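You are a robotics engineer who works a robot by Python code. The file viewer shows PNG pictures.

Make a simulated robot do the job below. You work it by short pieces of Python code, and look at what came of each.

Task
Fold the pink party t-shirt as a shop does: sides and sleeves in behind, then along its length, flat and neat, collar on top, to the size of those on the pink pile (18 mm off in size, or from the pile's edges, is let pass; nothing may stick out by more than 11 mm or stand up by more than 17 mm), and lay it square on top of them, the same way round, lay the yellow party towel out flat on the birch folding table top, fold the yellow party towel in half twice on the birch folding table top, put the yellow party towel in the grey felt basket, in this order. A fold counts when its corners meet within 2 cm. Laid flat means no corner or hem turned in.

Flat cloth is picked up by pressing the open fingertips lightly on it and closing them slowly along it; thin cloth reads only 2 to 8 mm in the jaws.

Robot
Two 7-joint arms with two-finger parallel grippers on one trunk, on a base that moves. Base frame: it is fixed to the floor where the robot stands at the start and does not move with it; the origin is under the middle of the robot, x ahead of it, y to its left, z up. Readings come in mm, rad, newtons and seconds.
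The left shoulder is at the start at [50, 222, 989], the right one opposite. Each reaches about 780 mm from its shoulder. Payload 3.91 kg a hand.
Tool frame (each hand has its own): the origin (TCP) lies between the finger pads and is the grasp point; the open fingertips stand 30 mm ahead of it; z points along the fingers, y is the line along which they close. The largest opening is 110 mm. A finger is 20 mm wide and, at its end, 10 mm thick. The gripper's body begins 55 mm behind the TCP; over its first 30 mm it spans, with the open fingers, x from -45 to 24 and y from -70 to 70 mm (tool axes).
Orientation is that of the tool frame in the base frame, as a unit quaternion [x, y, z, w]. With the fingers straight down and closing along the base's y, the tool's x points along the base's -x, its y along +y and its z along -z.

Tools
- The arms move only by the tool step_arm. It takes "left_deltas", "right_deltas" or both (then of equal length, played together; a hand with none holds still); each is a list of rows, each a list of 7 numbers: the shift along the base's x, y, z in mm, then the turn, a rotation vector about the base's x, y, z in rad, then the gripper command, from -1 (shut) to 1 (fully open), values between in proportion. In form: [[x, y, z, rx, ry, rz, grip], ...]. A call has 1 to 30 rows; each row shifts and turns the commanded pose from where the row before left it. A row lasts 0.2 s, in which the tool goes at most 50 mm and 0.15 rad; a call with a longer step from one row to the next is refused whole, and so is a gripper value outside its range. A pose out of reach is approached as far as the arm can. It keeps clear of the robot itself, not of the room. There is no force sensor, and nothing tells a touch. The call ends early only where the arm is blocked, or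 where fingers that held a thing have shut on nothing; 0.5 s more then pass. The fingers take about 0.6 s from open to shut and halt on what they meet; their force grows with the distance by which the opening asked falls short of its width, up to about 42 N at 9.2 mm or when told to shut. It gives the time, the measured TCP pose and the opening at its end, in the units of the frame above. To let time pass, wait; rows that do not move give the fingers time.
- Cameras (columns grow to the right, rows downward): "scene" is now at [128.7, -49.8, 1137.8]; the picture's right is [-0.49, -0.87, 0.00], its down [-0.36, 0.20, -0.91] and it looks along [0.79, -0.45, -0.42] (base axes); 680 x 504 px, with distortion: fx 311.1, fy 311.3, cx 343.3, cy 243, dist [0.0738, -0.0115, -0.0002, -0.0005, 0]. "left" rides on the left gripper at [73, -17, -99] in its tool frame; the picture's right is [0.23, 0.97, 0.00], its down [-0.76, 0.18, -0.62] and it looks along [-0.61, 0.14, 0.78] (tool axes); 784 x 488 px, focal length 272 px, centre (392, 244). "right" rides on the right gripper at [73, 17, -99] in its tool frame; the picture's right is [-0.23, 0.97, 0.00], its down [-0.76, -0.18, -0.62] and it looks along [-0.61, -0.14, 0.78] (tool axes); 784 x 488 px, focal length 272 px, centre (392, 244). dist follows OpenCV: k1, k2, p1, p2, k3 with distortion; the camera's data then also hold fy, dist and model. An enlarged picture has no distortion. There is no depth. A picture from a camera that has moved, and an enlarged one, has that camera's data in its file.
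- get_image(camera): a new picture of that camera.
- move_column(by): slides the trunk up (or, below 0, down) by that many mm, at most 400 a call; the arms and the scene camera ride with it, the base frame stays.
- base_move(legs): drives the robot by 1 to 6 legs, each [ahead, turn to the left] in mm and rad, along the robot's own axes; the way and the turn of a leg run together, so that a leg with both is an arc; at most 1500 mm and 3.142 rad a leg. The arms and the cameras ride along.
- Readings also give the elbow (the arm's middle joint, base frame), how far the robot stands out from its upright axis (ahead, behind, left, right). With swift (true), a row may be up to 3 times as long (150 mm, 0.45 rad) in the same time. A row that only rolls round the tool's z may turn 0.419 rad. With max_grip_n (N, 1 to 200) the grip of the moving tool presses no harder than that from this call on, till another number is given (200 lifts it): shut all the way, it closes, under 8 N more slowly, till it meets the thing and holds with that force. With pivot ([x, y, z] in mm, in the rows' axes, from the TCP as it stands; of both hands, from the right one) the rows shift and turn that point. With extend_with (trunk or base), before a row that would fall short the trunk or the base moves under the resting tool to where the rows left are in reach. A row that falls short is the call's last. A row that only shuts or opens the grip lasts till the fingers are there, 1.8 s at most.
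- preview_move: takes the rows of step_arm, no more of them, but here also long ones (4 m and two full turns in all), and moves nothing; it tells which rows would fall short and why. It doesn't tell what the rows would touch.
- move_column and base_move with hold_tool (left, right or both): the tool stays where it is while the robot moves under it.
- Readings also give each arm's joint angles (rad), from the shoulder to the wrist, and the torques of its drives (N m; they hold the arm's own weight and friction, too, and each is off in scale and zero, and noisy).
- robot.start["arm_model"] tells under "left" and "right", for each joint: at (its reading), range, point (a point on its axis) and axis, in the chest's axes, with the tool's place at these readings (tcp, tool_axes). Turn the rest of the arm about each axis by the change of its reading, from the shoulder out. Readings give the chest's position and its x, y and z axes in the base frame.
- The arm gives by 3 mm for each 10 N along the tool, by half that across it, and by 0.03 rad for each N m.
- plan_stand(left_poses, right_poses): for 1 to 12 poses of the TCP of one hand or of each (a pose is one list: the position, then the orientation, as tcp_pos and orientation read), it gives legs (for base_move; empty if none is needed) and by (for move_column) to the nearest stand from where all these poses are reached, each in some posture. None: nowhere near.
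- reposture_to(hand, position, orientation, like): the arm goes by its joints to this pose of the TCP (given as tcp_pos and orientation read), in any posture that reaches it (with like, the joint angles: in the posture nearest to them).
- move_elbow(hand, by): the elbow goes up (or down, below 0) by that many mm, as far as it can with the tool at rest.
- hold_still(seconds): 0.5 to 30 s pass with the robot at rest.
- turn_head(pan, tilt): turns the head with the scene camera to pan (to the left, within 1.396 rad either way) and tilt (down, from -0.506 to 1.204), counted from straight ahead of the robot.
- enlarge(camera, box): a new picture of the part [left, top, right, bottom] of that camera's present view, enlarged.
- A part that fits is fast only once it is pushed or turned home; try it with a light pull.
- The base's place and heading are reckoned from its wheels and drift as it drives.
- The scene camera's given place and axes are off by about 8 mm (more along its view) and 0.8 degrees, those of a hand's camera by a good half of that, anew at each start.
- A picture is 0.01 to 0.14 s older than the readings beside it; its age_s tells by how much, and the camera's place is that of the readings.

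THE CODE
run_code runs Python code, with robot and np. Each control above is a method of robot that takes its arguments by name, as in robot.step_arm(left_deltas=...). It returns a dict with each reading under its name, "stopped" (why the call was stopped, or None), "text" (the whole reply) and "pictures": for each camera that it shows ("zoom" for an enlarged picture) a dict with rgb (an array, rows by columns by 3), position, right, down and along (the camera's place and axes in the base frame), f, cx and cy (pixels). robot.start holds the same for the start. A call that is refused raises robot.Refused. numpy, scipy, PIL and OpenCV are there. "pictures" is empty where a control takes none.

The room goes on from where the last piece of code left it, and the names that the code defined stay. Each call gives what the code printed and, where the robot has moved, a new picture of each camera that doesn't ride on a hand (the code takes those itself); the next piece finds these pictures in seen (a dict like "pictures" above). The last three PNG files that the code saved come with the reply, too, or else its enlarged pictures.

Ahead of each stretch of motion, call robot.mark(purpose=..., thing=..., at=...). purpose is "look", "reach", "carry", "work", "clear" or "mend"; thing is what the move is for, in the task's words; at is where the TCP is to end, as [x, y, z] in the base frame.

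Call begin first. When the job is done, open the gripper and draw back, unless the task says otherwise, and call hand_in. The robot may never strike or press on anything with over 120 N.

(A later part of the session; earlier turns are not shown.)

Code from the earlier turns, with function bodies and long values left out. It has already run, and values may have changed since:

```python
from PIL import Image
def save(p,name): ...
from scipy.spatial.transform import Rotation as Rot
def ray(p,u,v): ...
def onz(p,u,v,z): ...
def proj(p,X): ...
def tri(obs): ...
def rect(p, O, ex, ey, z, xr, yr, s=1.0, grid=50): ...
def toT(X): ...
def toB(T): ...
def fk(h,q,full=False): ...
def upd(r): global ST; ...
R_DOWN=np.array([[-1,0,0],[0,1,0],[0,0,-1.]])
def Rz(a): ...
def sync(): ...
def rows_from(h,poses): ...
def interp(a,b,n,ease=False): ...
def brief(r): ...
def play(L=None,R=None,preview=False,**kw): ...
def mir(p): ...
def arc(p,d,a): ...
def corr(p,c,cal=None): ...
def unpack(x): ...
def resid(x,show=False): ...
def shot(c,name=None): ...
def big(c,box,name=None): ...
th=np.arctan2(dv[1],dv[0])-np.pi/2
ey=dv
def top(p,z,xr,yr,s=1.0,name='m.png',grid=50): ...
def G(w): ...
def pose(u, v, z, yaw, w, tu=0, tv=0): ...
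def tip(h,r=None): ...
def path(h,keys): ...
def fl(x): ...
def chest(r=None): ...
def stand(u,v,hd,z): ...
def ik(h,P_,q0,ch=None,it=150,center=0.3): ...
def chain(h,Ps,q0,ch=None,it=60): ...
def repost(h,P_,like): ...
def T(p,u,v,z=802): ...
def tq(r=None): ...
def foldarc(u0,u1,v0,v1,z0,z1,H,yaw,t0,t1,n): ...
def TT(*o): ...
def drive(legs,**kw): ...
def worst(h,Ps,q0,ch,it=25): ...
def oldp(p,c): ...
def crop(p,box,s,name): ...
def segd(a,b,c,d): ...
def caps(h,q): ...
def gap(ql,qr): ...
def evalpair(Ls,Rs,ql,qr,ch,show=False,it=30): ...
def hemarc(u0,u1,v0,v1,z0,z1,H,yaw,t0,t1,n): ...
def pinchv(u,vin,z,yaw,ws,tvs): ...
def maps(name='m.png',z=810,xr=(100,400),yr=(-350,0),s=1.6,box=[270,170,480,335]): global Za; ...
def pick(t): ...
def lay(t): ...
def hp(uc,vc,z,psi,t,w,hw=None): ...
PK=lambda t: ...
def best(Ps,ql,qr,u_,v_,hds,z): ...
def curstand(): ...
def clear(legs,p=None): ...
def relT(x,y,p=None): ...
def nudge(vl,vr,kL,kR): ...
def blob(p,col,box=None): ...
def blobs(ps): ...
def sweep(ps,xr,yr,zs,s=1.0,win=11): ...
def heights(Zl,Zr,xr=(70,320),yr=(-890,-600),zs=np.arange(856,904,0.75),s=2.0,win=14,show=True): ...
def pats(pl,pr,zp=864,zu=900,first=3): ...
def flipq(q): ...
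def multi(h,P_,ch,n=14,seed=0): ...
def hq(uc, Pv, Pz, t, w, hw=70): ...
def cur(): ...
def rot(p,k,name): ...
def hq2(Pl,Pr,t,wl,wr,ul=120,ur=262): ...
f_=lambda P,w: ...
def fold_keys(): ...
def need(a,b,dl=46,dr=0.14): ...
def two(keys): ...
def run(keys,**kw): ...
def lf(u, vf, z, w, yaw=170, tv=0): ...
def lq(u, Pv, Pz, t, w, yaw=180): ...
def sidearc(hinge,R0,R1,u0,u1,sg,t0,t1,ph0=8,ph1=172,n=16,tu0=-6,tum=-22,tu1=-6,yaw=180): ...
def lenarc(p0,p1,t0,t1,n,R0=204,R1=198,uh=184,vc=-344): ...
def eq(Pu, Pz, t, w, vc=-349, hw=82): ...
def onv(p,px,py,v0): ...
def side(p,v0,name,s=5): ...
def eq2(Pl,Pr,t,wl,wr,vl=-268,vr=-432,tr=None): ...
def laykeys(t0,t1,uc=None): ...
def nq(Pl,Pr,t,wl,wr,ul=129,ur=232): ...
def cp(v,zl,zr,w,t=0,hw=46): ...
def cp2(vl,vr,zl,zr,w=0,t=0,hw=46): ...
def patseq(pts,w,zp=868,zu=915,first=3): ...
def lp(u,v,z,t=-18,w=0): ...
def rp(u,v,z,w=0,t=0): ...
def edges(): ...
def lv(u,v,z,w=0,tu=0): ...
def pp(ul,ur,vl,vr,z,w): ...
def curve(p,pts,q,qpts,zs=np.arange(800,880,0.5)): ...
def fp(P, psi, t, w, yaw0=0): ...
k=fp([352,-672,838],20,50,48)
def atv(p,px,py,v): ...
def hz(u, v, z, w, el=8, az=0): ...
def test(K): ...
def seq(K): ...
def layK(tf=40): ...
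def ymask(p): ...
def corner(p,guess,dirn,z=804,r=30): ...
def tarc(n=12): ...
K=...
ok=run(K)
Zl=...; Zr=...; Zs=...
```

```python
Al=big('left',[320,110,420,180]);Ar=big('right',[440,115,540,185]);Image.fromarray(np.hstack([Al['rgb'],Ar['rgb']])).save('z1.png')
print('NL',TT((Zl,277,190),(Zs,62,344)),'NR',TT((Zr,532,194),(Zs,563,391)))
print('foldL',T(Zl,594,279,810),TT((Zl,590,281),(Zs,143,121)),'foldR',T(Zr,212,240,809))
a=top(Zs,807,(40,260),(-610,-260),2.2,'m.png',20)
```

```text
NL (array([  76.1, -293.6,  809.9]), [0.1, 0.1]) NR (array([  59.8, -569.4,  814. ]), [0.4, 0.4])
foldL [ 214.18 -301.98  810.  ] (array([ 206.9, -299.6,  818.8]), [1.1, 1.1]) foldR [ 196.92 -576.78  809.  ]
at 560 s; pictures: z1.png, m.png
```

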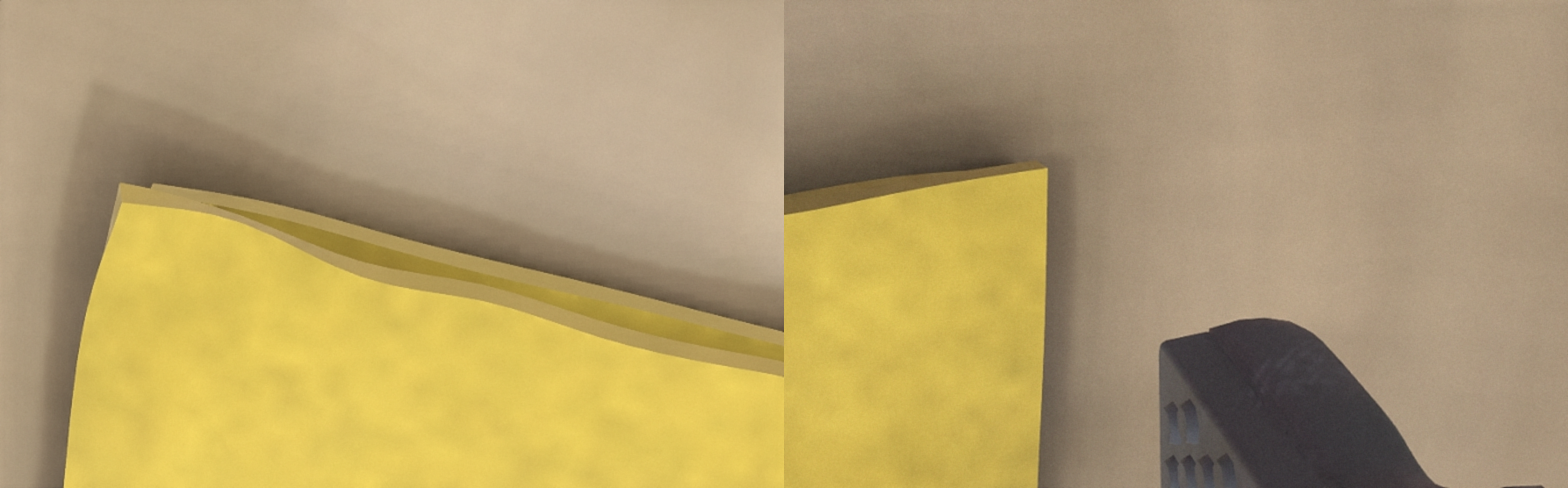

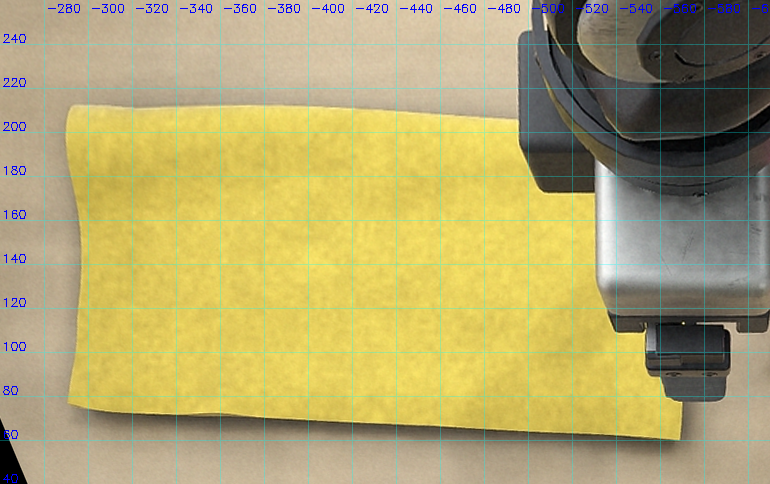

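```python
AX=np.radians(-3.3)
def sp(s,z,t,w,u0=138.,v0=-297.,dz=0.,lat=0.):
    # left hand on the strip: s = place of the tips' middle along the strip from its left end, t>0: fingers point toward the right end
    d=np.array([np.sin(AX),-np.cos(AX)]);n=np.array([np.cos(AX),np.sin(AX)]);c=np.array([u0,v0])+s*d+lat*n
    R=Rz(th+AX)@Rot.from_euler('x',-t,degrees=True).as_matrix()@R_DOWN
    return (toB([c[0],c[1],z+dz])-30*R[:,2],R,G(w))
def ep(sin_,zin,w,dz,drop=6.0):
    t=min(np.degrees(np.arcsin(drop/(w+10))),13);a=np.radians(t)
    return sp(sin_-w/2*np.cos(a),zin-w/2*np.sin(a),t,w,dz=dz)
k=ep(42,816,50,2.1);print(toT(k[0]+30*k[1][:,2]),k[1][:,2]@ey)
robot.mark(purpose='reach',thing='yellow party towel',at=list(k[0]))
K=[(sp(17,860,5,52),pose(150,-690,975,90,60),8),(k,None,3)]
ok=run(K)
if ok:
    Zl=big('left',[250,60,540,290],'z1.png');top(Zl,805,(60,220),(-370,-260),4,'m.png',10)
```

```text
Traceback (most recent call last):
  File "code260", line 10, in <module>
    k=ep(42,816,50,2.1);print(toT(k[0]+30*k[1][:,2]),k[1][:,2]@ey)
                                                     ~~~~~~~~~^~~
ValueError: matmul: Input operand 1 has a mismatch in its core dimension 0, with gufunc signature (n?,k),(k,m?)->(n?,m?) (size 2 is different from 3)
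at 560 s; pictures: none, as the robot has not moved
```

```python
k=ep(42,816,50,2.1);print(toT(k[0]+30*k[1][:,2]),toT(k[0]))
robot.mark(purpose='reach',thing='yellow party towel',at=list(k[0]))
K=[(sp(17,860,5,52),pose(150,-690,975,90,60),8),(k,None,3)]
ok=run(K)
if ok:
    Zl=big('left',[250,60,540,290],'z1.png');top(Zl,805,(60,220),(-370,-260),4,'m.png',10)
```

```text
[ 137.01 -314.1   815.6 ] [ 137.19 -311.1   845.45]
rows 14
every row is in reach
 err left [ 0.88 -0.51 -2.15] [ 0.01 -0.    0.  ]
 err right [-0.29 -0.47 -0.6 ] [0.01 0.   0.  ]
t 563.6 stopped None
  left [585.7, -315.1, 843.3] w 49.5 q [1.183, 1.299, -1.93, 2.133, 1.098, -0.956, 0.934] elb [508.0, -69.0, 1188.0]
  right [497.7, -684.1, 1004.4] w 59.5 q [1.559, 0.611, -1.705, 2.253, 1.477, -1.463, 0.056] elb [419.0, -961.0, 1226.0]
  chest [233.2, -513.8, 1231.7] base [233.1, -513.1, -0.289]
  tips [ 137.99 -314.21  813.44] [ 149.74 -690.37  974.4 ] 
  tq [6.4, 3.94, 4.4, 2.13, 0.17, 0.03, -0.01] [9.52, -0.46, 4.55, 0.46, 0.15, -0.11, 0.14]
at 564 s; pictures: scene, z1.png, m.png
```

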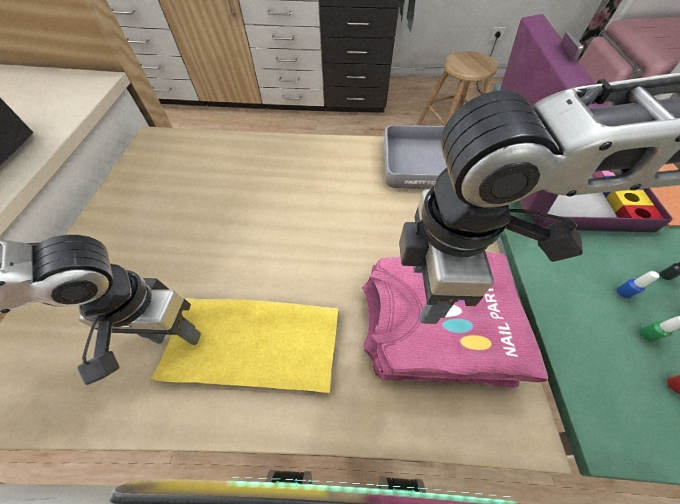

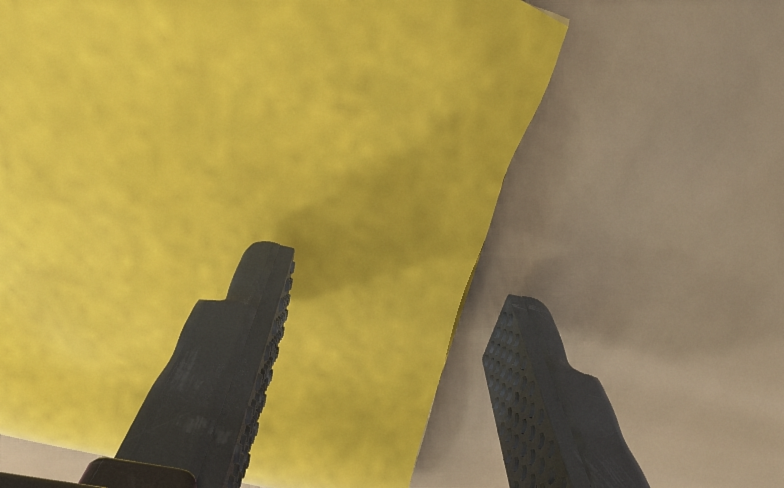

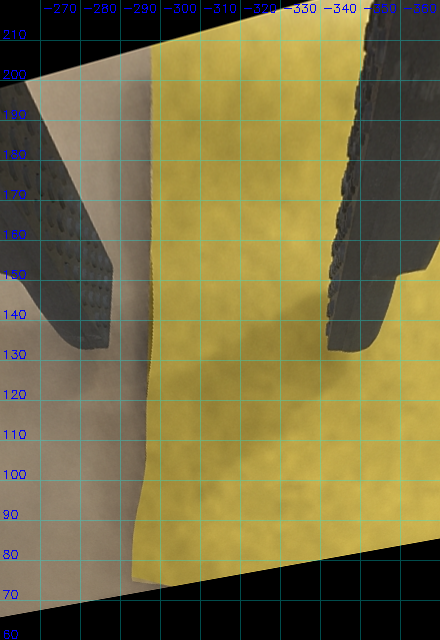

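```python
robot.mark(purpose='reach',thing='yellow party towel',at=list(ep(42,806,10,2.1)[0]))
K=[(ep(42,805.4,48,2.1,5.8),None,2)]+[(ep(42,805.4,w,2.1,5.8),None,1) for w in (48,43,38,33,28,23,18,13)]
k=sp(37,805.5,12,0,dz=2.1);k2=sp(37,808,11,0,dz=2.1)
K+=[(k,None,2),(k2,None,1)]
ok=run(K)
if ok:
    Zl=big('left',[250,60,540,290],'z1.png');Zs=big('scene',[130,270,370,420],'z3.png')
```

```text
rows 13
every row is in reach
 err left [ 0.92 -0.34 -1.05] [-0.    0.    0.01]
t 566.5 stopped None
  left [580.3, -331.2, 838.5] w 7.5 q [1.15, 1.292, -1.916, 2.11, 1.169, -0.862, 0.88] elb [508.0, -70.0, 1185.0]
  right [497.5, -684.2, 1004.3] w 59.5 q [1.559, 0.611, -1.705, 2.253, 1.477, -1.463, 0.056] elb [419.0, -961.0, 1226.0]
  chest [233.1, -513.9, 1231.6] base [233.1, -513.1, -0.289]
  tips [ 136.84 -334.17  809.08] [ 149.57 -690.52  974.3 ] 
  tq [6.17, 3.67, 4.15, 1.0, -0.1, -0.06, 0.0] [9.92, -0.05, 4.89, 0.38, 0.16, -0.15, 0.16]
at 567 s; pictures: scene, z1.png, z3.png
```

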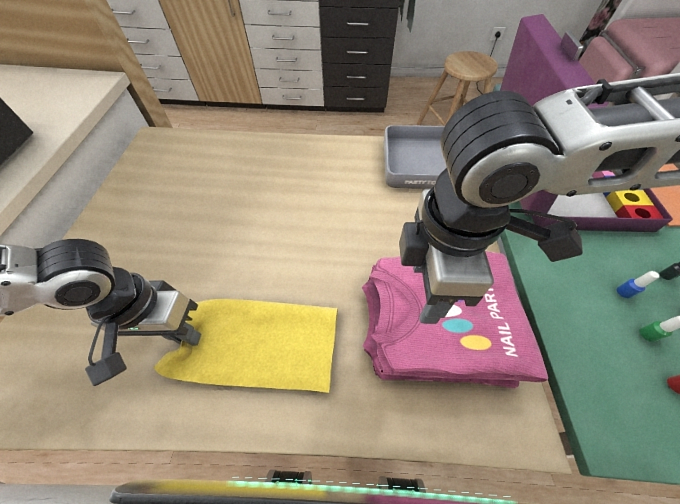

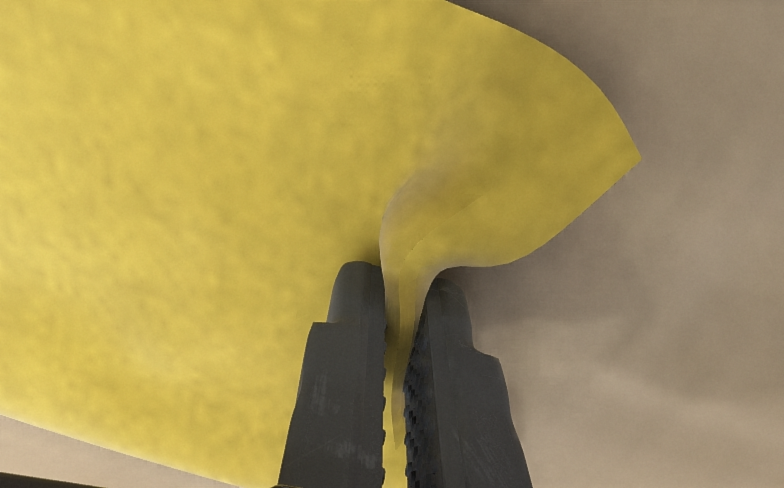

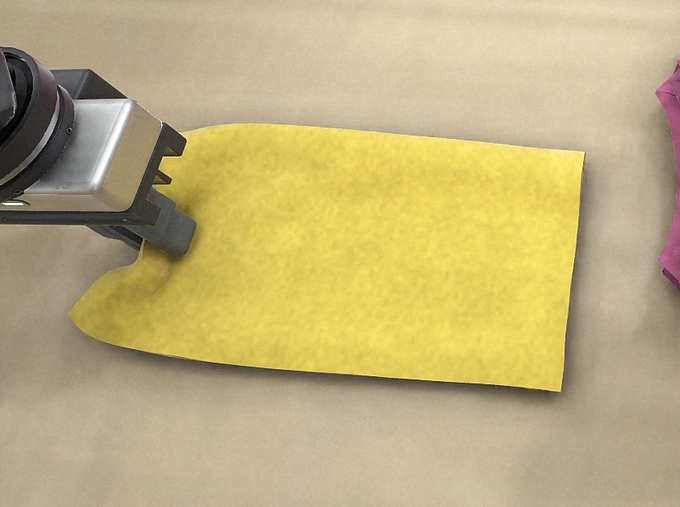

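```python
K=[(sp(3,815,11,0,dz=2.1),pose(150,-705,980,90,60),3)]
n=12
for i in range(1,n+1):
    s=i/n;s=0.6*s+0.4*(3*s*s-2*s**3);a=np.pi*s;c=(1-np.cos(a))/2
    K.append((sp(3+(196-3)*c,815+74*np.sin(a)+13*s,11-33*s,0,dz=2.1),None,1))
robot.mark(purpose='work',thing='yellow party towel',at=list(K[-1][0][0]))
ok=run(K)
if ok:
    Zl=big('left',[220,20,570,290],'z1.png');Zs=big('scene',[200,270,400,420],'z3.png');Zr=big('right',[280,150,500,290],'z2.png')
```

```text
rows 15
every row is in reach
 err left [ 0.68 -0.65 -1.82] [-0.  0.  0.]
 err right [-0.06 -0.59 -0.5 ] [0.01 0.   0.  ]
t 570.1 stopped None
  left [524.3, -498.4, 856.1] w 7.0 q [1.192, 0.321, -1.927, 1.97, 1.103, -1.682, 1.751] elb [620.0, -317.0, 1118.0]
  right [494.0, -698.7, 1009.5] w 59.5 q [1.571, 0.67, -1.696, 2.281, 1.492, -1.471, 0.019] elb [406.0, -973.0, 1229.0]
  chest [233.2, -513.8, 1230.9] base [233.1, -513.1, -0.289]
  tips [ 127.5  -493.14  828.27] [ 149.99 -705.43  979.5 ] 
  tq [9.53, 0.06, 4.61, 1.98, 0.16, -0.41, 0.01] [9.38, 0.34, 4.29, 0.35, 0.14, -0.14, 0.07]
at 570 s; pictures: scene, z1.png, z3.png, z2.png
```

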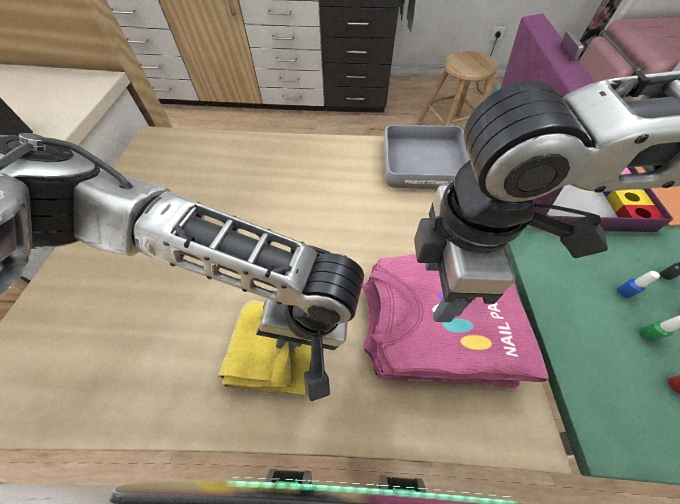

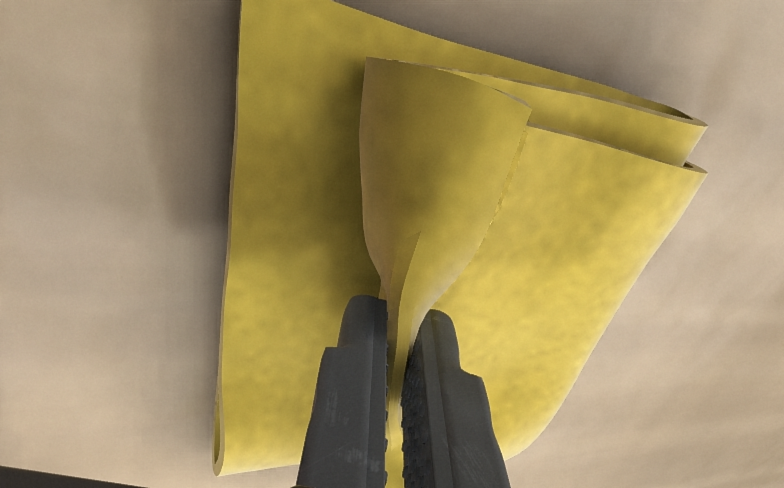

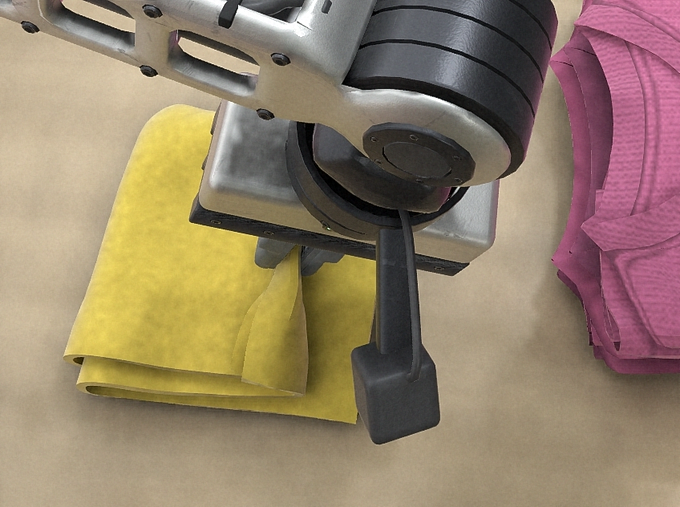

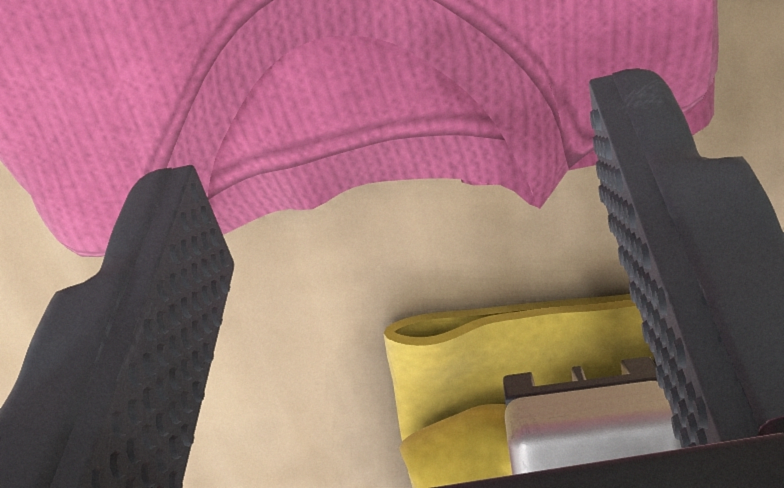

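```python
print('right edge',T(Zl,240,10,806),T(Zl,230,250,806),T(Zl,214,470,810),T(Zs,357,422,806),T(Zr,385,333,809))
print('inner spine',TT((Zl,707,125),(Zs,77,388)),'outer spine',TT((Zl,707,173),(Zs,64,357)))
print('hook crest',TT((Zl,366,58),(Zs,305,392)),'hook corner',TT((Zl,531,109),(Zs,243,382)))
print('far spine',T(Zs,150,115,822))
a=top(Zs,812,(40,240),(-580,-360),3,'m.png',20)
```

```text
right edge [  62.63 -532.2   806.  ] [ 113.72 -535.37  806.  ] [ 194.35 -543.34  810.  ] [  57.32 -532.1   806.  ] [ 192.82 -541.21  809.  ]
inner spine (array([  65.7, -407.8,  824.1]), [1.2, 1.2]) outer spine (array([  77.8, -399.5,  825.9]), [0.8, 0.8])
hook crest (array([  65.9, -509.6,  821.6]), [0.4, 0.4]) hook corner (array([  65.3, -486.6,  848.4]), [1.1, 1.1])
far spine [ 197.2  -412.17  822.  ]
at 570 s; pictures: m.png
```

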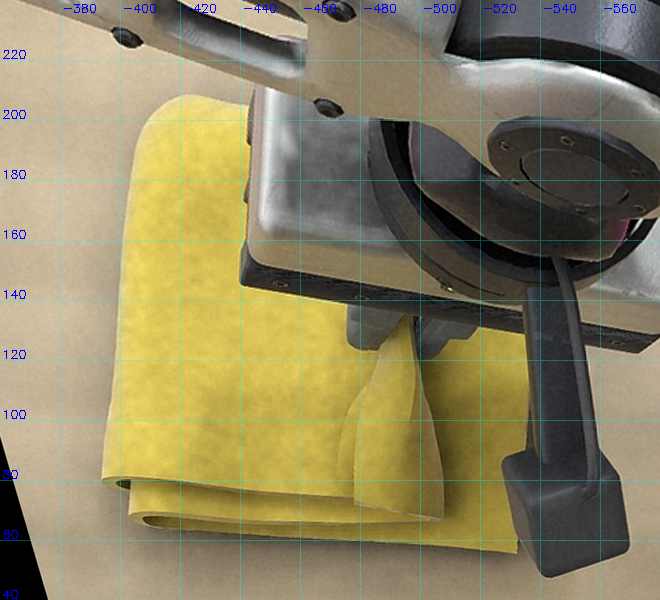

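```python
robot.mark(purpose='clear',thing='yellow party towel',at=list(sp(205,900,-3,90,lat=-6)[0]))
K=[(sp(196,827,-19,0,dz=2.1,lat=-6),None,2),(sp(202,831,-14,36,dz=2.1,lat=-6),None,2),(sp(219,834,-8,92,dz=2.1,lat=-6),None,3),(sp(219,860,-5,96,dz=2.1,lat=-6),None,2),(sp(170,925,4,80,lat=5),None,3)]
ok=run(K)
if ok:
    Zl=big('left',[220,20,570,290],'z1.png');Zs=big('scene',[200,270,400,420],'z3.png');Zr=big('right',[280,150,500,290],'z2.png')
```

```text
rows 12
every row is in reach
 err left [-0.02 -1.27 -0.93] [-0.   -0.01  0.  ]
t 573.0 stopped None
  left [540.8, -463.3, 954.0] w 80.2 q [1.339, 0.855, -1.707, 2.372, 1.237, -1.396, 1.511] elb [599.0, -169.0, 1180.0]
  right [493.9, -698.8, 1009.5] w 59.5 q [1.571, 0.672, -1.696, 2.281, 1.492, -1.47, 0.019] elb [406.0, -973.0, 1228.0]
  chest [233.2, -513.9, 1230.9] base [233.1, -513.1, -0.289]
  tips [ 133.67 -468.25  924.07] [ 149.92 -705.55  979.5 ] 
  tq [8.31, 1.01, 4.61, 1.27, 0.06, -0.03, 0.0] [9.85, -0.35, 4.54, 0.33, 0.12, -0.16, 0.16]
at 573 s; pictures: scene, z1.png, z3.png, z2.png
```

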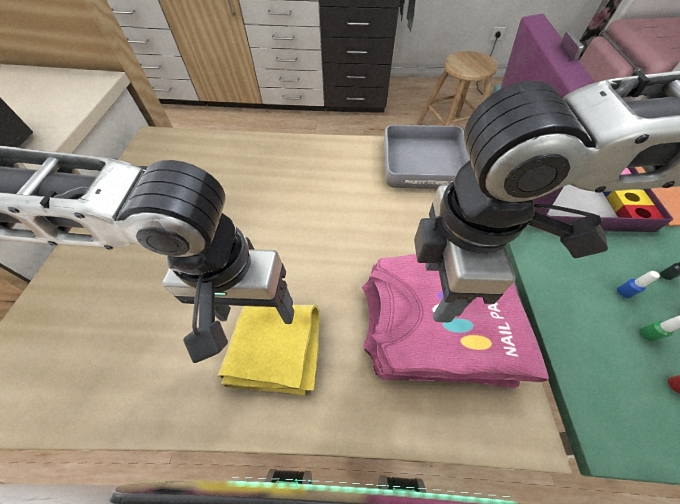

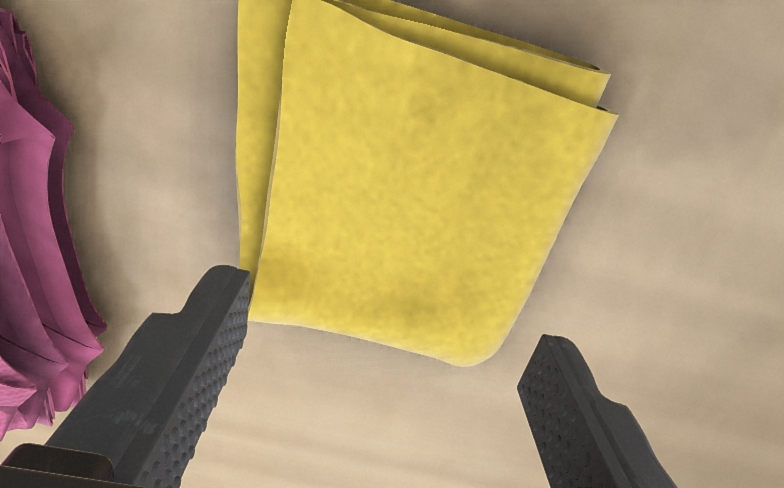

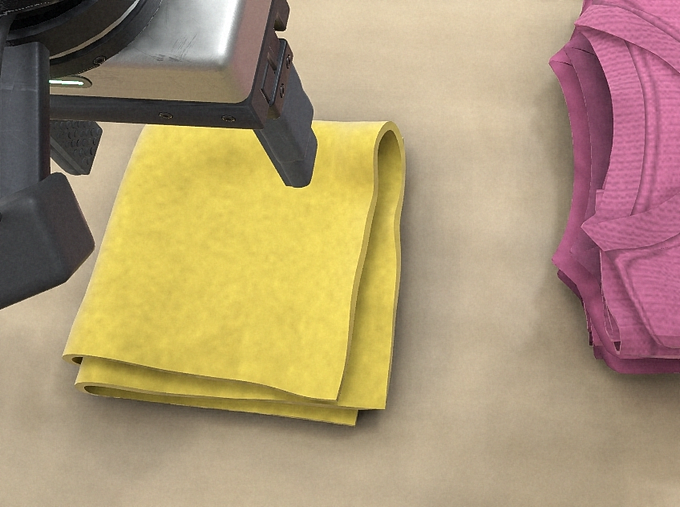

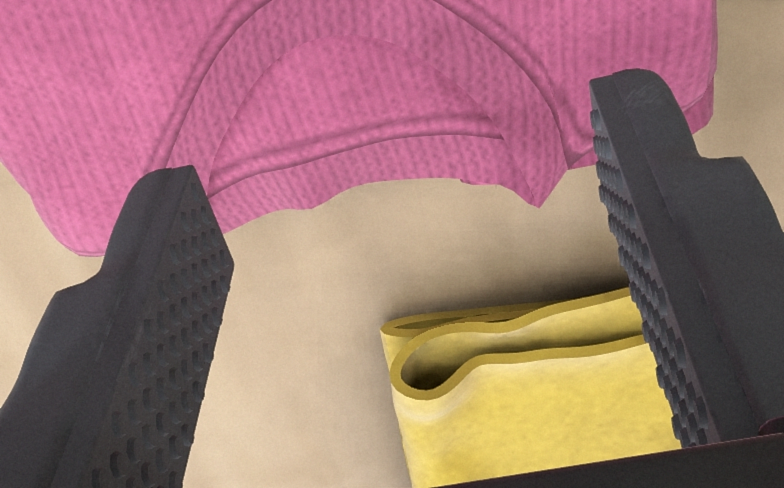

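```python
Zl=big('left',[250,0,590,240],'z1.png');Zs=big('scene',[210,290,350,405],'z3.png');Zr=big('right',[360,200,470,275],'z2.png')
```

```text
at 573 s; pictures: z1.png, z3.png, z2.png
```

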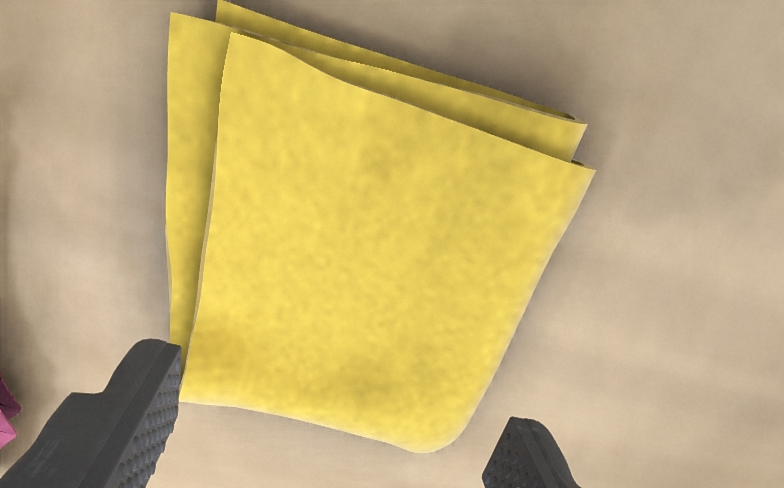

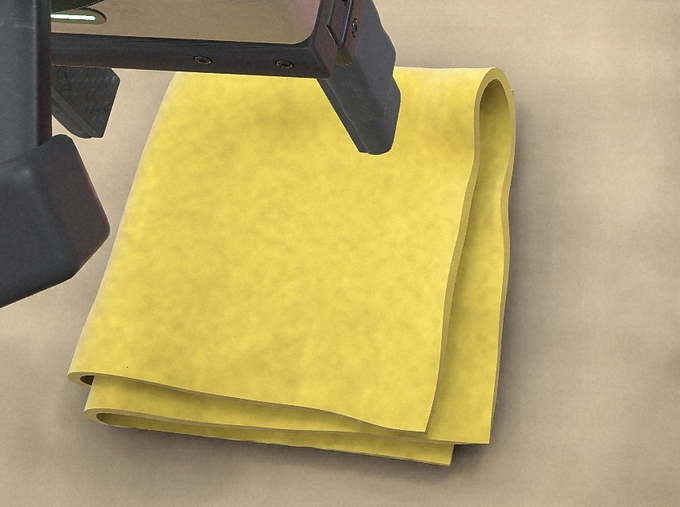

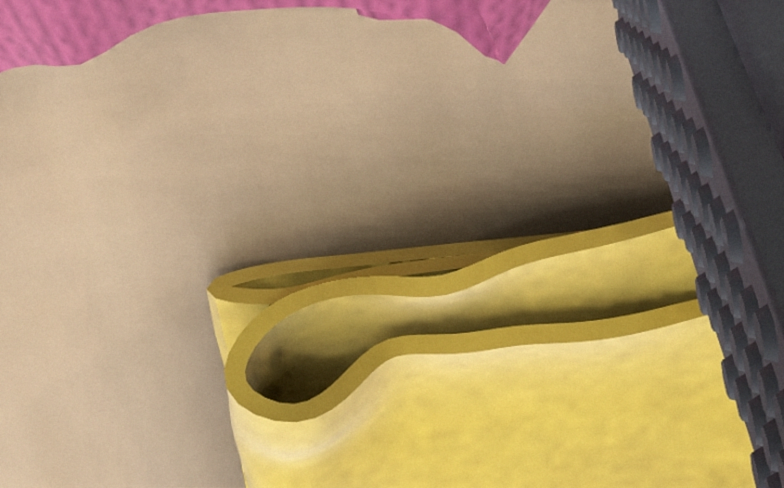

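```python
c2=TT((Zl,218,0),(Zs,451,461));c3=TT((Zl,171,13),(Zs,490,440));c4=TT((Zl,231,33),(Zs,426,429));print(c2,c3,c4)
print('d34',np.linalg.norm(c3[0]-c4[0]),'d23',np.linalg.norm(c2[0]-c3[0]),'d24',np.linalg.norm(c2[0]-c4[0]))
print('far top loop',TT((Zs,497,68),(Zr,228,385)),TT((Zs,490,70),(Zr,245,408)),'far bottom',T(Zr,208,290,808))
print('spines',TT((Zl,587,124),(Zs,84,412)),TT((Zl,596,170),(Zs,68,374)))
print('far spine top',[np.round(T(Zl,430,452,z)) for z in (820,830,840)])
```

```text
(array([  56.5, -532. ,  809. ]), [0.2, 0.2]) (array([  62.4, -545.5,  815.4]), [0.2, 0.2]) (array([  63.9, -524.1,  822.8]), [0.1, 0.1])
d34 22.69295044722036 d23 16.06300096495047 d24 17.538814099020446
far top loop (array([ 190.6, -539.3,  836.4]), [0.2, 0.2]) (array([ 187.4, -537.3,  841.9]), [0.0, 0.0]) far bottom [ 194.28 -542.69  808.  ]
spines (array([  67.1, -403.9,  817.2]), [0.4, 0.4]) (array([  79.1, -395.4,  818.2]), [0.5, 0.5])
far spine top [array([ 204., -419.,  820.]), array([ 198., -422.,  830.]), array([ 192., -424.,  840.])]
at 573 s; pictures: none, as the robot has not moved
```

```python
def lt(u,v,z,w,t=0): return pose(u,v,z+1.9,356.7,w,tv=t)
robot.mark(purpose='work',thing='yellow party towel',at=list(lt(176,-482,812,66)[0]))
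K=[(lt(176,-482,858,66),None,3),(lt(176,-482,812.3,66),None,3),(lt(176,-482,812,66),None,1),(lt(172,-482,850,50),None,2),(lt(88,-492,838,0),None,3),(lt(86,-492,812.0,0),None,2),(lt(86,-492,811.8,0),None,1),(lt(82,-505,811.8,0),None,3),(lt(82,-505,811.8,0),None,1),(lt(84,-504,840,0),None,2),(lt(120,-430,925,60),None,3)]
ok=run(K)
if ok:
    Zl=big('left',[200,0,540,240],'z1.png');Zs=big('scene',[210,290,350,405],'z3.png');Zr=big('right',[360,200,470,275],'z2.png')
```

```text
rows 24
every row is in reach
 err left [ 0.2  -0.85 -1.4 ] [-0.01 -0.    0.  ]
t 578.2 stopped None
  left [537.3, -425.7, 955.5] w 60.0 q [1.367, 0.96, -1.756, 2.442, 1.22, -1.433, 1.484] elb [584.0, -143.0, 1190.0]
  right [494.0, -698.9, 1009.4] w 59.5 q [1.569, 0.672, -1.698, 2.279, 1.489, -1.47, 0.019] elb [406.0, -973.0, 1229.0]
  chest [233.2, -513.9, 1231.8] base [233.1, -513.1, -0.289]
  tips [ 120.49 -430.95  925.5 ] [ 150.04 -705.62  979.4 ] 
  tq [7.6, 1.36, 4.31, 1.15, 0.07, -0.11, 0.03] [9.53, -0.37, 4.64, 0.23, 0.18, -0.17, 0.14]
at 578 s; pictures: scene, z1.png, z3.png, z2.png
```

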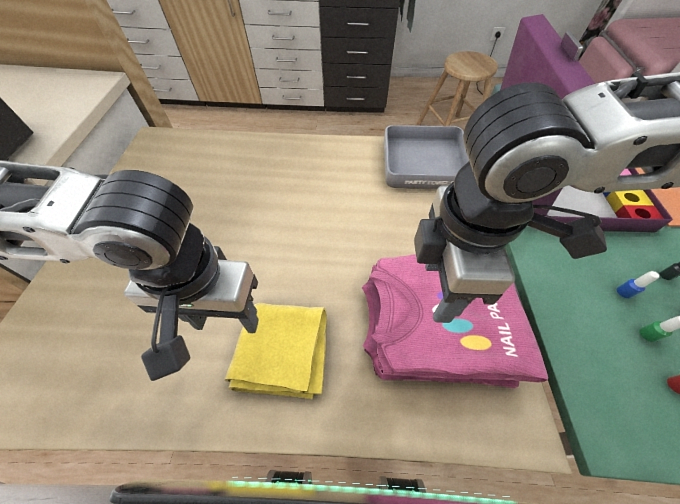

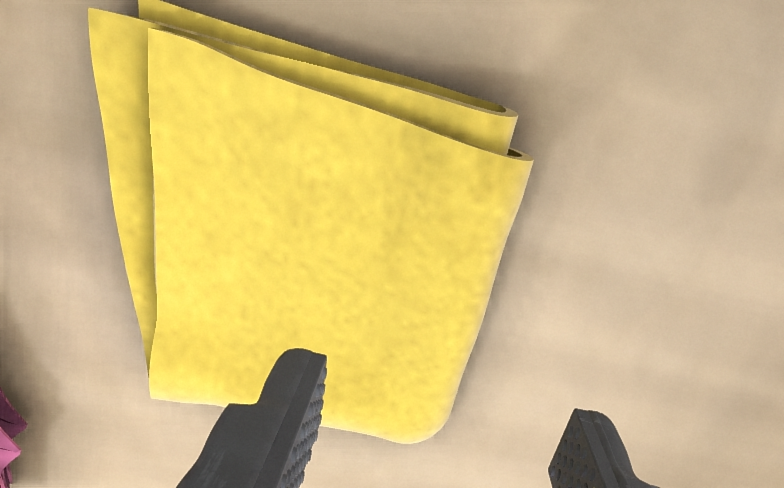

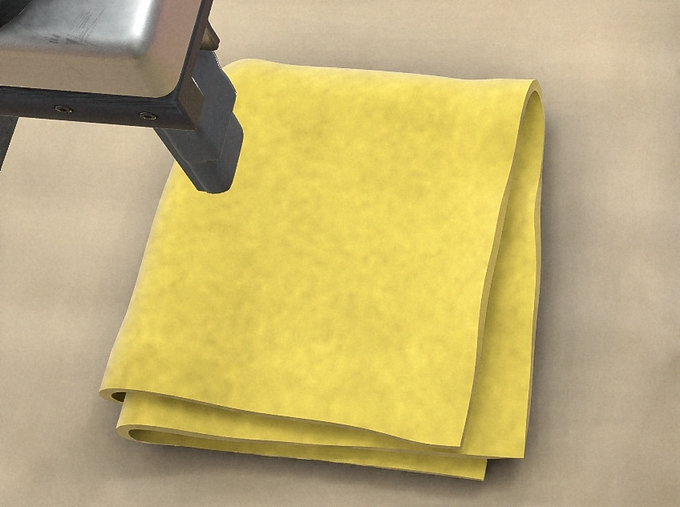

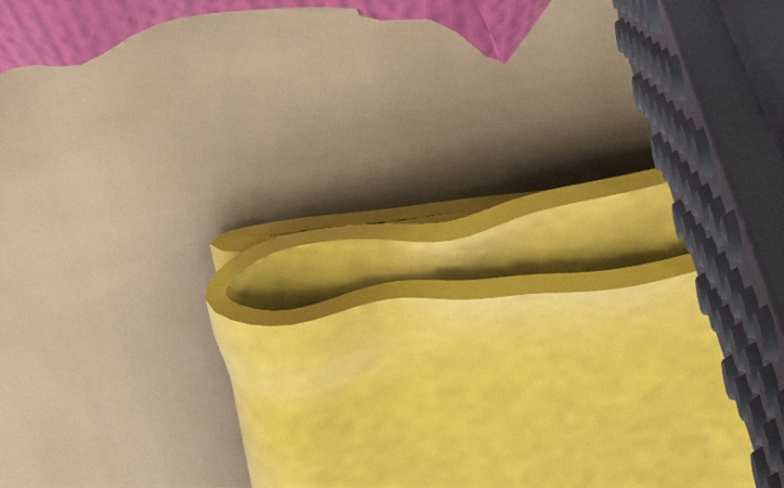

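```python
robot.mark(purpose='mend',thing='yellow party towel',at=list(lt(80,-518,815,0)[0]))
K=[(lt(84,-503,842,0),None,4),(lt(84,-503,815.0,0),None,3),(lt(80,-517,815.0,0),None,4)]
ok=run(K)
if ok:
    Zl=big('left',[230,60,570,300],'z1.png');Zs=big('scene',[210,290,350,405],'z3.png')
```

```text
rows 11
every row is in reach
 err left [ 0.28 -0.66 -0.9 ] [ 0. -0.  0.]
t 580.7 stopped None
  left [476.0, -499.0, 846.0] w 0.0 q [1.066, 0.541, -1.901, 2.206, 0.862, -1.401, 1.77] elb [602.0, -248.0, 1099.0]
  right [494.0, -698.8, 1009.5] w 59.5 q [1.569, 0.67, -1.698, 2.279, 1.489, -1.47, 0.019] elb [406.0, -973.0, 1229.0]
  chest [233.1, -513.8, 1232.2] base [233.1, -513.1, -0.289]
  tips [  80.43 -517.45  816.  ] [ 150.01 -705.53  979.5 ] 
  tq [8.13, 0.45, 4.3, 2.74, 0.19, 0.11, 0.0] [9.62, 0.2, 4.49, 0.47, 0.16, -0.09, 0.1]
at 581 s; pictures: scene, z1.png, z3.png
```

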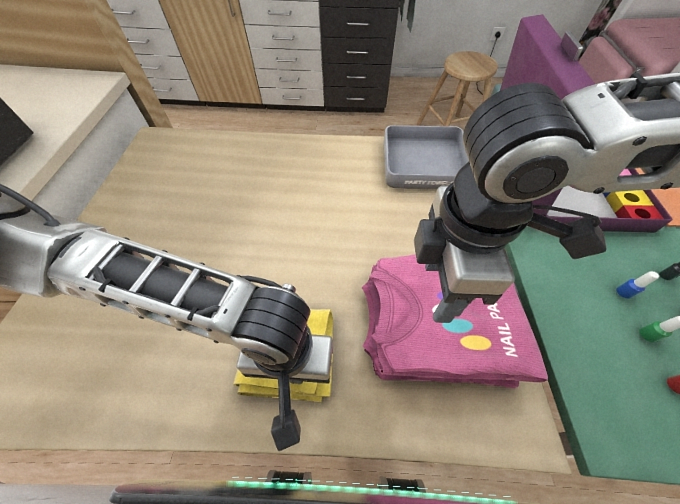

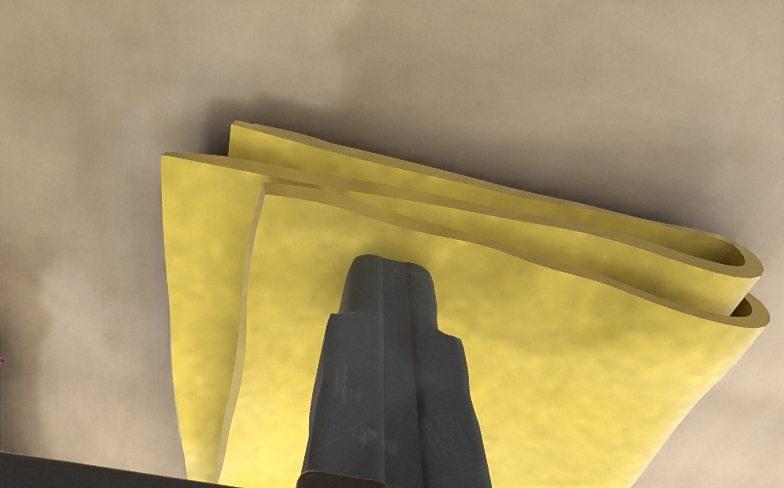

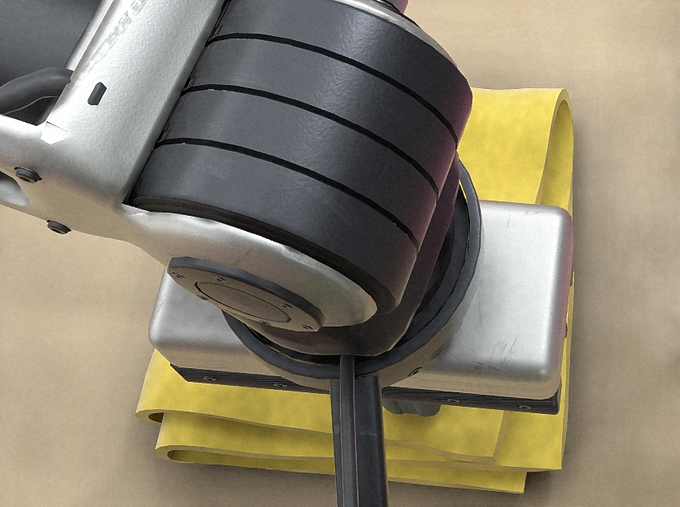

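```python
print('L2',TT((Zl,231,125),(Zs,524,489)),'L3',TT((Zl,162,155),(Zs,562,468)),'L4',TT((Zl,265,193),(Zs,494,457)))
print('spines',TT((Zl,762,274),(Zs,155,451)),TT((Zl,769,322),(Zs,136,412)))
print('L3 near edge');e3=curve(Zl,[(740,277),(680,262),(600,240),(500,216),(400,195),(300,178)],Zs,[(156,448),(170,446),(210,451),(260,454),(330,460),(420,463),(500,466),(562,468)],zs=np.arange(802,835,0.25))
print('L4 near edge');e4=curve(Zl,[(745,327),(680,310),(600,283),(500,250),(400,223),(300,196)],Zs,[(137,409),(160,409),(230,417),(300,428),(380,440),(440,452),(494,457)],zs=np.arange(802,835,0.25))
print(toT(np.array(Zl['position'])))
top(Zl,816,(30,130),(-590,-400),4.5,'m.png',10)
```

```text
L2 (array([  48.5, -557.9,  810.2]), [0.1, 0.1]) L3 (array([  54.3, -570.7,  818.6]), [0.3, 0.3]) L4 (array([  55.8, -547.9,  826. ]), [0.3, 0.3])
spines (array([  54.9, -434.1,  825.6]), [0.7, 0.7]) (array([  66.5, -425. ,  826. ]), [0.5, 0.5])
L3 near edge
(740, 277) [  54.4 -444.3  832.2] 0.1
(680, 262) [  53.6 -458.5  831.5] 0.2
(600, 240) [  54.  -474.6  825.8] 0.1
(500, 216) [  53.6 -497.1  822.8] 0.1
(400, 195) [  54.1 -519.2  819. ] 0.1
(300, 178) [  53.8 -541.2  820. ] 0.1
L4 near edge
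(745, 327) [  66.  -435.9  832.5] 0.1
(680, 310) [  64.9 -452.2  831.2] 0.1
(600, 283) [  64.  -470.2  826. ] 0.1
(500, 250) [  62.1 -494.   821. ] 0.0
(400, 223) [  58.7 -518.5  823.5] 0.2
(300, 196) [  56.3 -540.6  823.8] 0.1
[  10.62 -532.28  939.28]
at 581 s; pictures: m.png
```

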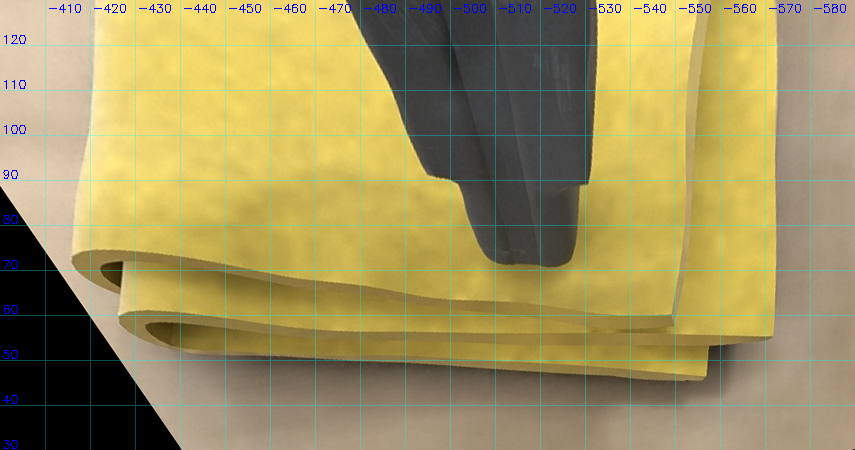

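```python
def pin(zb,w,t,psi=7.,u=52.5,v=-483.,dz=1.2):
    R=Rz(th+np.radians(psi))@Rot.from_euler('x',-t,degrees=True).as_matrix()@Rot.from_euler('y',3.5,degrees=True).as_matrix()@R_DOWN
    P=toB([u,v,zb+10*np.sin(np.radians(t))+0.6+dz])
    return (P-w/2*R[:,1]-30*R[:,2],R,G(w))
k=pin(805.8,48,7);print(toT(k[0]+30*k[1][:,2]),toT(k[0]))
robot.mark(purpose='mend',thing='yellow party towel',at=list(k[0]))
K=[(lt(78,-516,838,6),None,2),(pin(834,48,7),None,3),(pin(805.8,48,7),None,3),(pin(805.6,48,7),None,1)]
ok=run(K)
if ok:
    Zl=big('left',[230,60,570,300],'z1.png')
```

```text
[  55.4  -506.64  811.74] [  56.78 -502.8   841.46]
rows 9
every row is in reach
 err left [-0.03 -1.05  1.34] [-0.   -0.01 -0.  ]
t 582.6 stopped None
  left [457.0, -479.6, 842.6] w 48.0 q [0.988, 0.7, -1.892, 2.293, 0.778, -1.265, 1.876] elb [583.0, -200.0, 1095.0]
  right [493.9, -698.8, 1009.8] w 59.5 q [1.569, 0.672, -1.698, 2.279, 1.491, -1.47, 0.019] elb [406.0, -973.0, 1229.0]
  chest [232.8, -513.8, 1231.8] base [233.1, -513.1, -0.289]
  tips [  55.81 -507.65  812.87] [ 149.92 -705.55  979.8 ] 
  tq [6.14, 1.32, 2.58, 1.65, 0.09, 0.18, -0.03] [9.1, -0.28, 4.16, 0.26, 0.1, -0.05, 0.14]
at 583 s; pictures: scene, z1.png
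```

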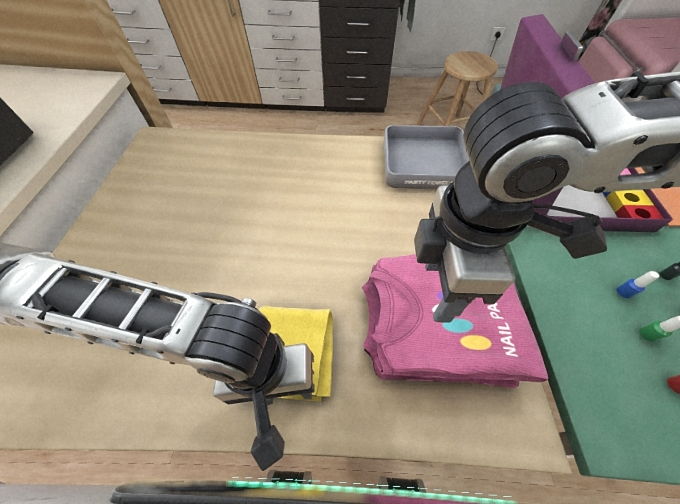

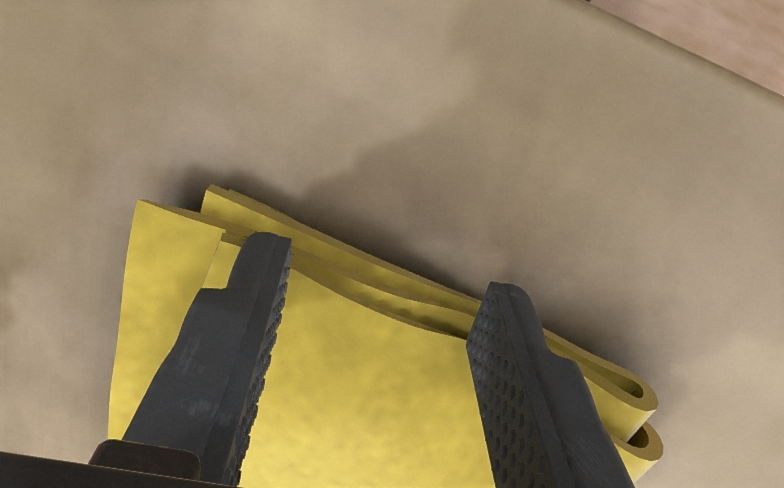

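```python
K=[(pin(806,w,np.degrees(np.arcsin(7.6/(w+10)))),None,1) for w in (48,52,56,60,64,64)]
ok=run(K)
if ok:
    Zl=big('left',[230,60,570,300],'z1.png')
```

```text
rows 6
every row is in reach
 err left [0.29 0.45 0.7 ] [ 0.   -0.01  0.  ]
t 583.9 stopped None
  left [456.1, -486.6, 842.6] w 64.0 q [0.988, 0.654, -1.88, 2.274, 0.799, -1.306, 1.899] elb [586.0, -213.0, 1090.0]
  right [493.6, -698.6, 1009.4] w 59.5 q [1.569, 0.672, -1.698, 2.281, 1.491, -1.47, 0.019] elb [406.0, -973.0, 1229.0]
  chest [232.9, -513.6, 1231.6] base [233.1, -513.1, -0.289]
  tips [  56.76 -513.92  812.79] [ 149.58 -705.44  979.4 ] 
  tq [6.44, 0.72, 3.09, 1.71, 0.04, 0.61, 0.0] [9.57, 0.15, 4.43, 0.18, 0.15, -0.13, 0.15]
at 584 s; pictures: scene, z1.png
```

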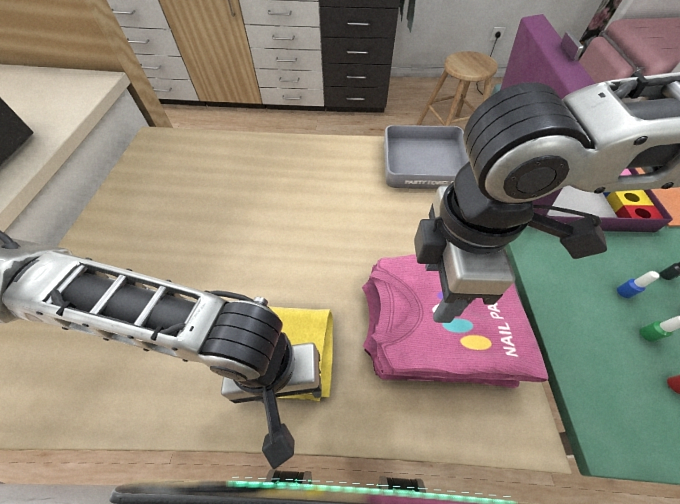

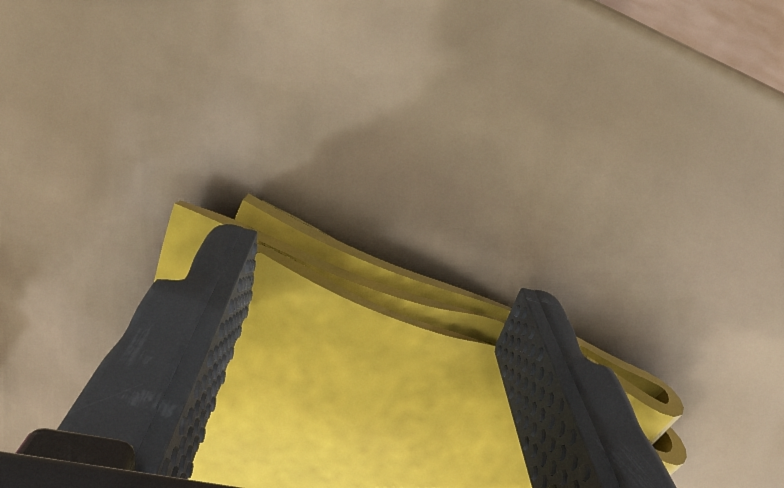

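```python
robot.mark(purpose='clear',thing='yellow party towel',at=list(lt(110,-440,915,60)[0]))
K=[(pin(836,64,6),None,2),(lt(105,-440,915,60),None,3)]
ok=run(K)
if ok:
    Zl=big('left',[170,0,510,240],'z1.png');Zs=big('scene',[215,295,355,410],'z3.png')
```

```text
rows 5
every row is in reach
 err left [ 0.29 -0.73 -2.7 ] [-0.    0.    0.01]
t 586.0 stopped None
  left [520.3, -431.3, 944.2] w 61.0 q [1.311, 0.915, -1.765, 2.463, 1.159, -1.449, 1.56] elb [589.0, -154.0, 1177.0]
  right [493.8, -698.8, 1009.5] w 59.5 q [1.571, 0.672, -1.696, 2.281, 1.492, -1.47, 0.019] elb [406.0, -973.0, 1229.0]
  chest [233.2, -513.8, 1231.2] base [233.1, -513.1, -0.289]
  tips [ 105.42 -440.7   914.2 ] [ 149.82 -705.58  979.5 ] 
  tq [7.42, 1.61, 4.31, 1.59, 0.09, 0.05, -0.02] [9.22, -0.24, 4.6, 0.53, 0.19, -0.14, 0.11]
at 586 s; pictures: scene, z1.png, z3.png
```

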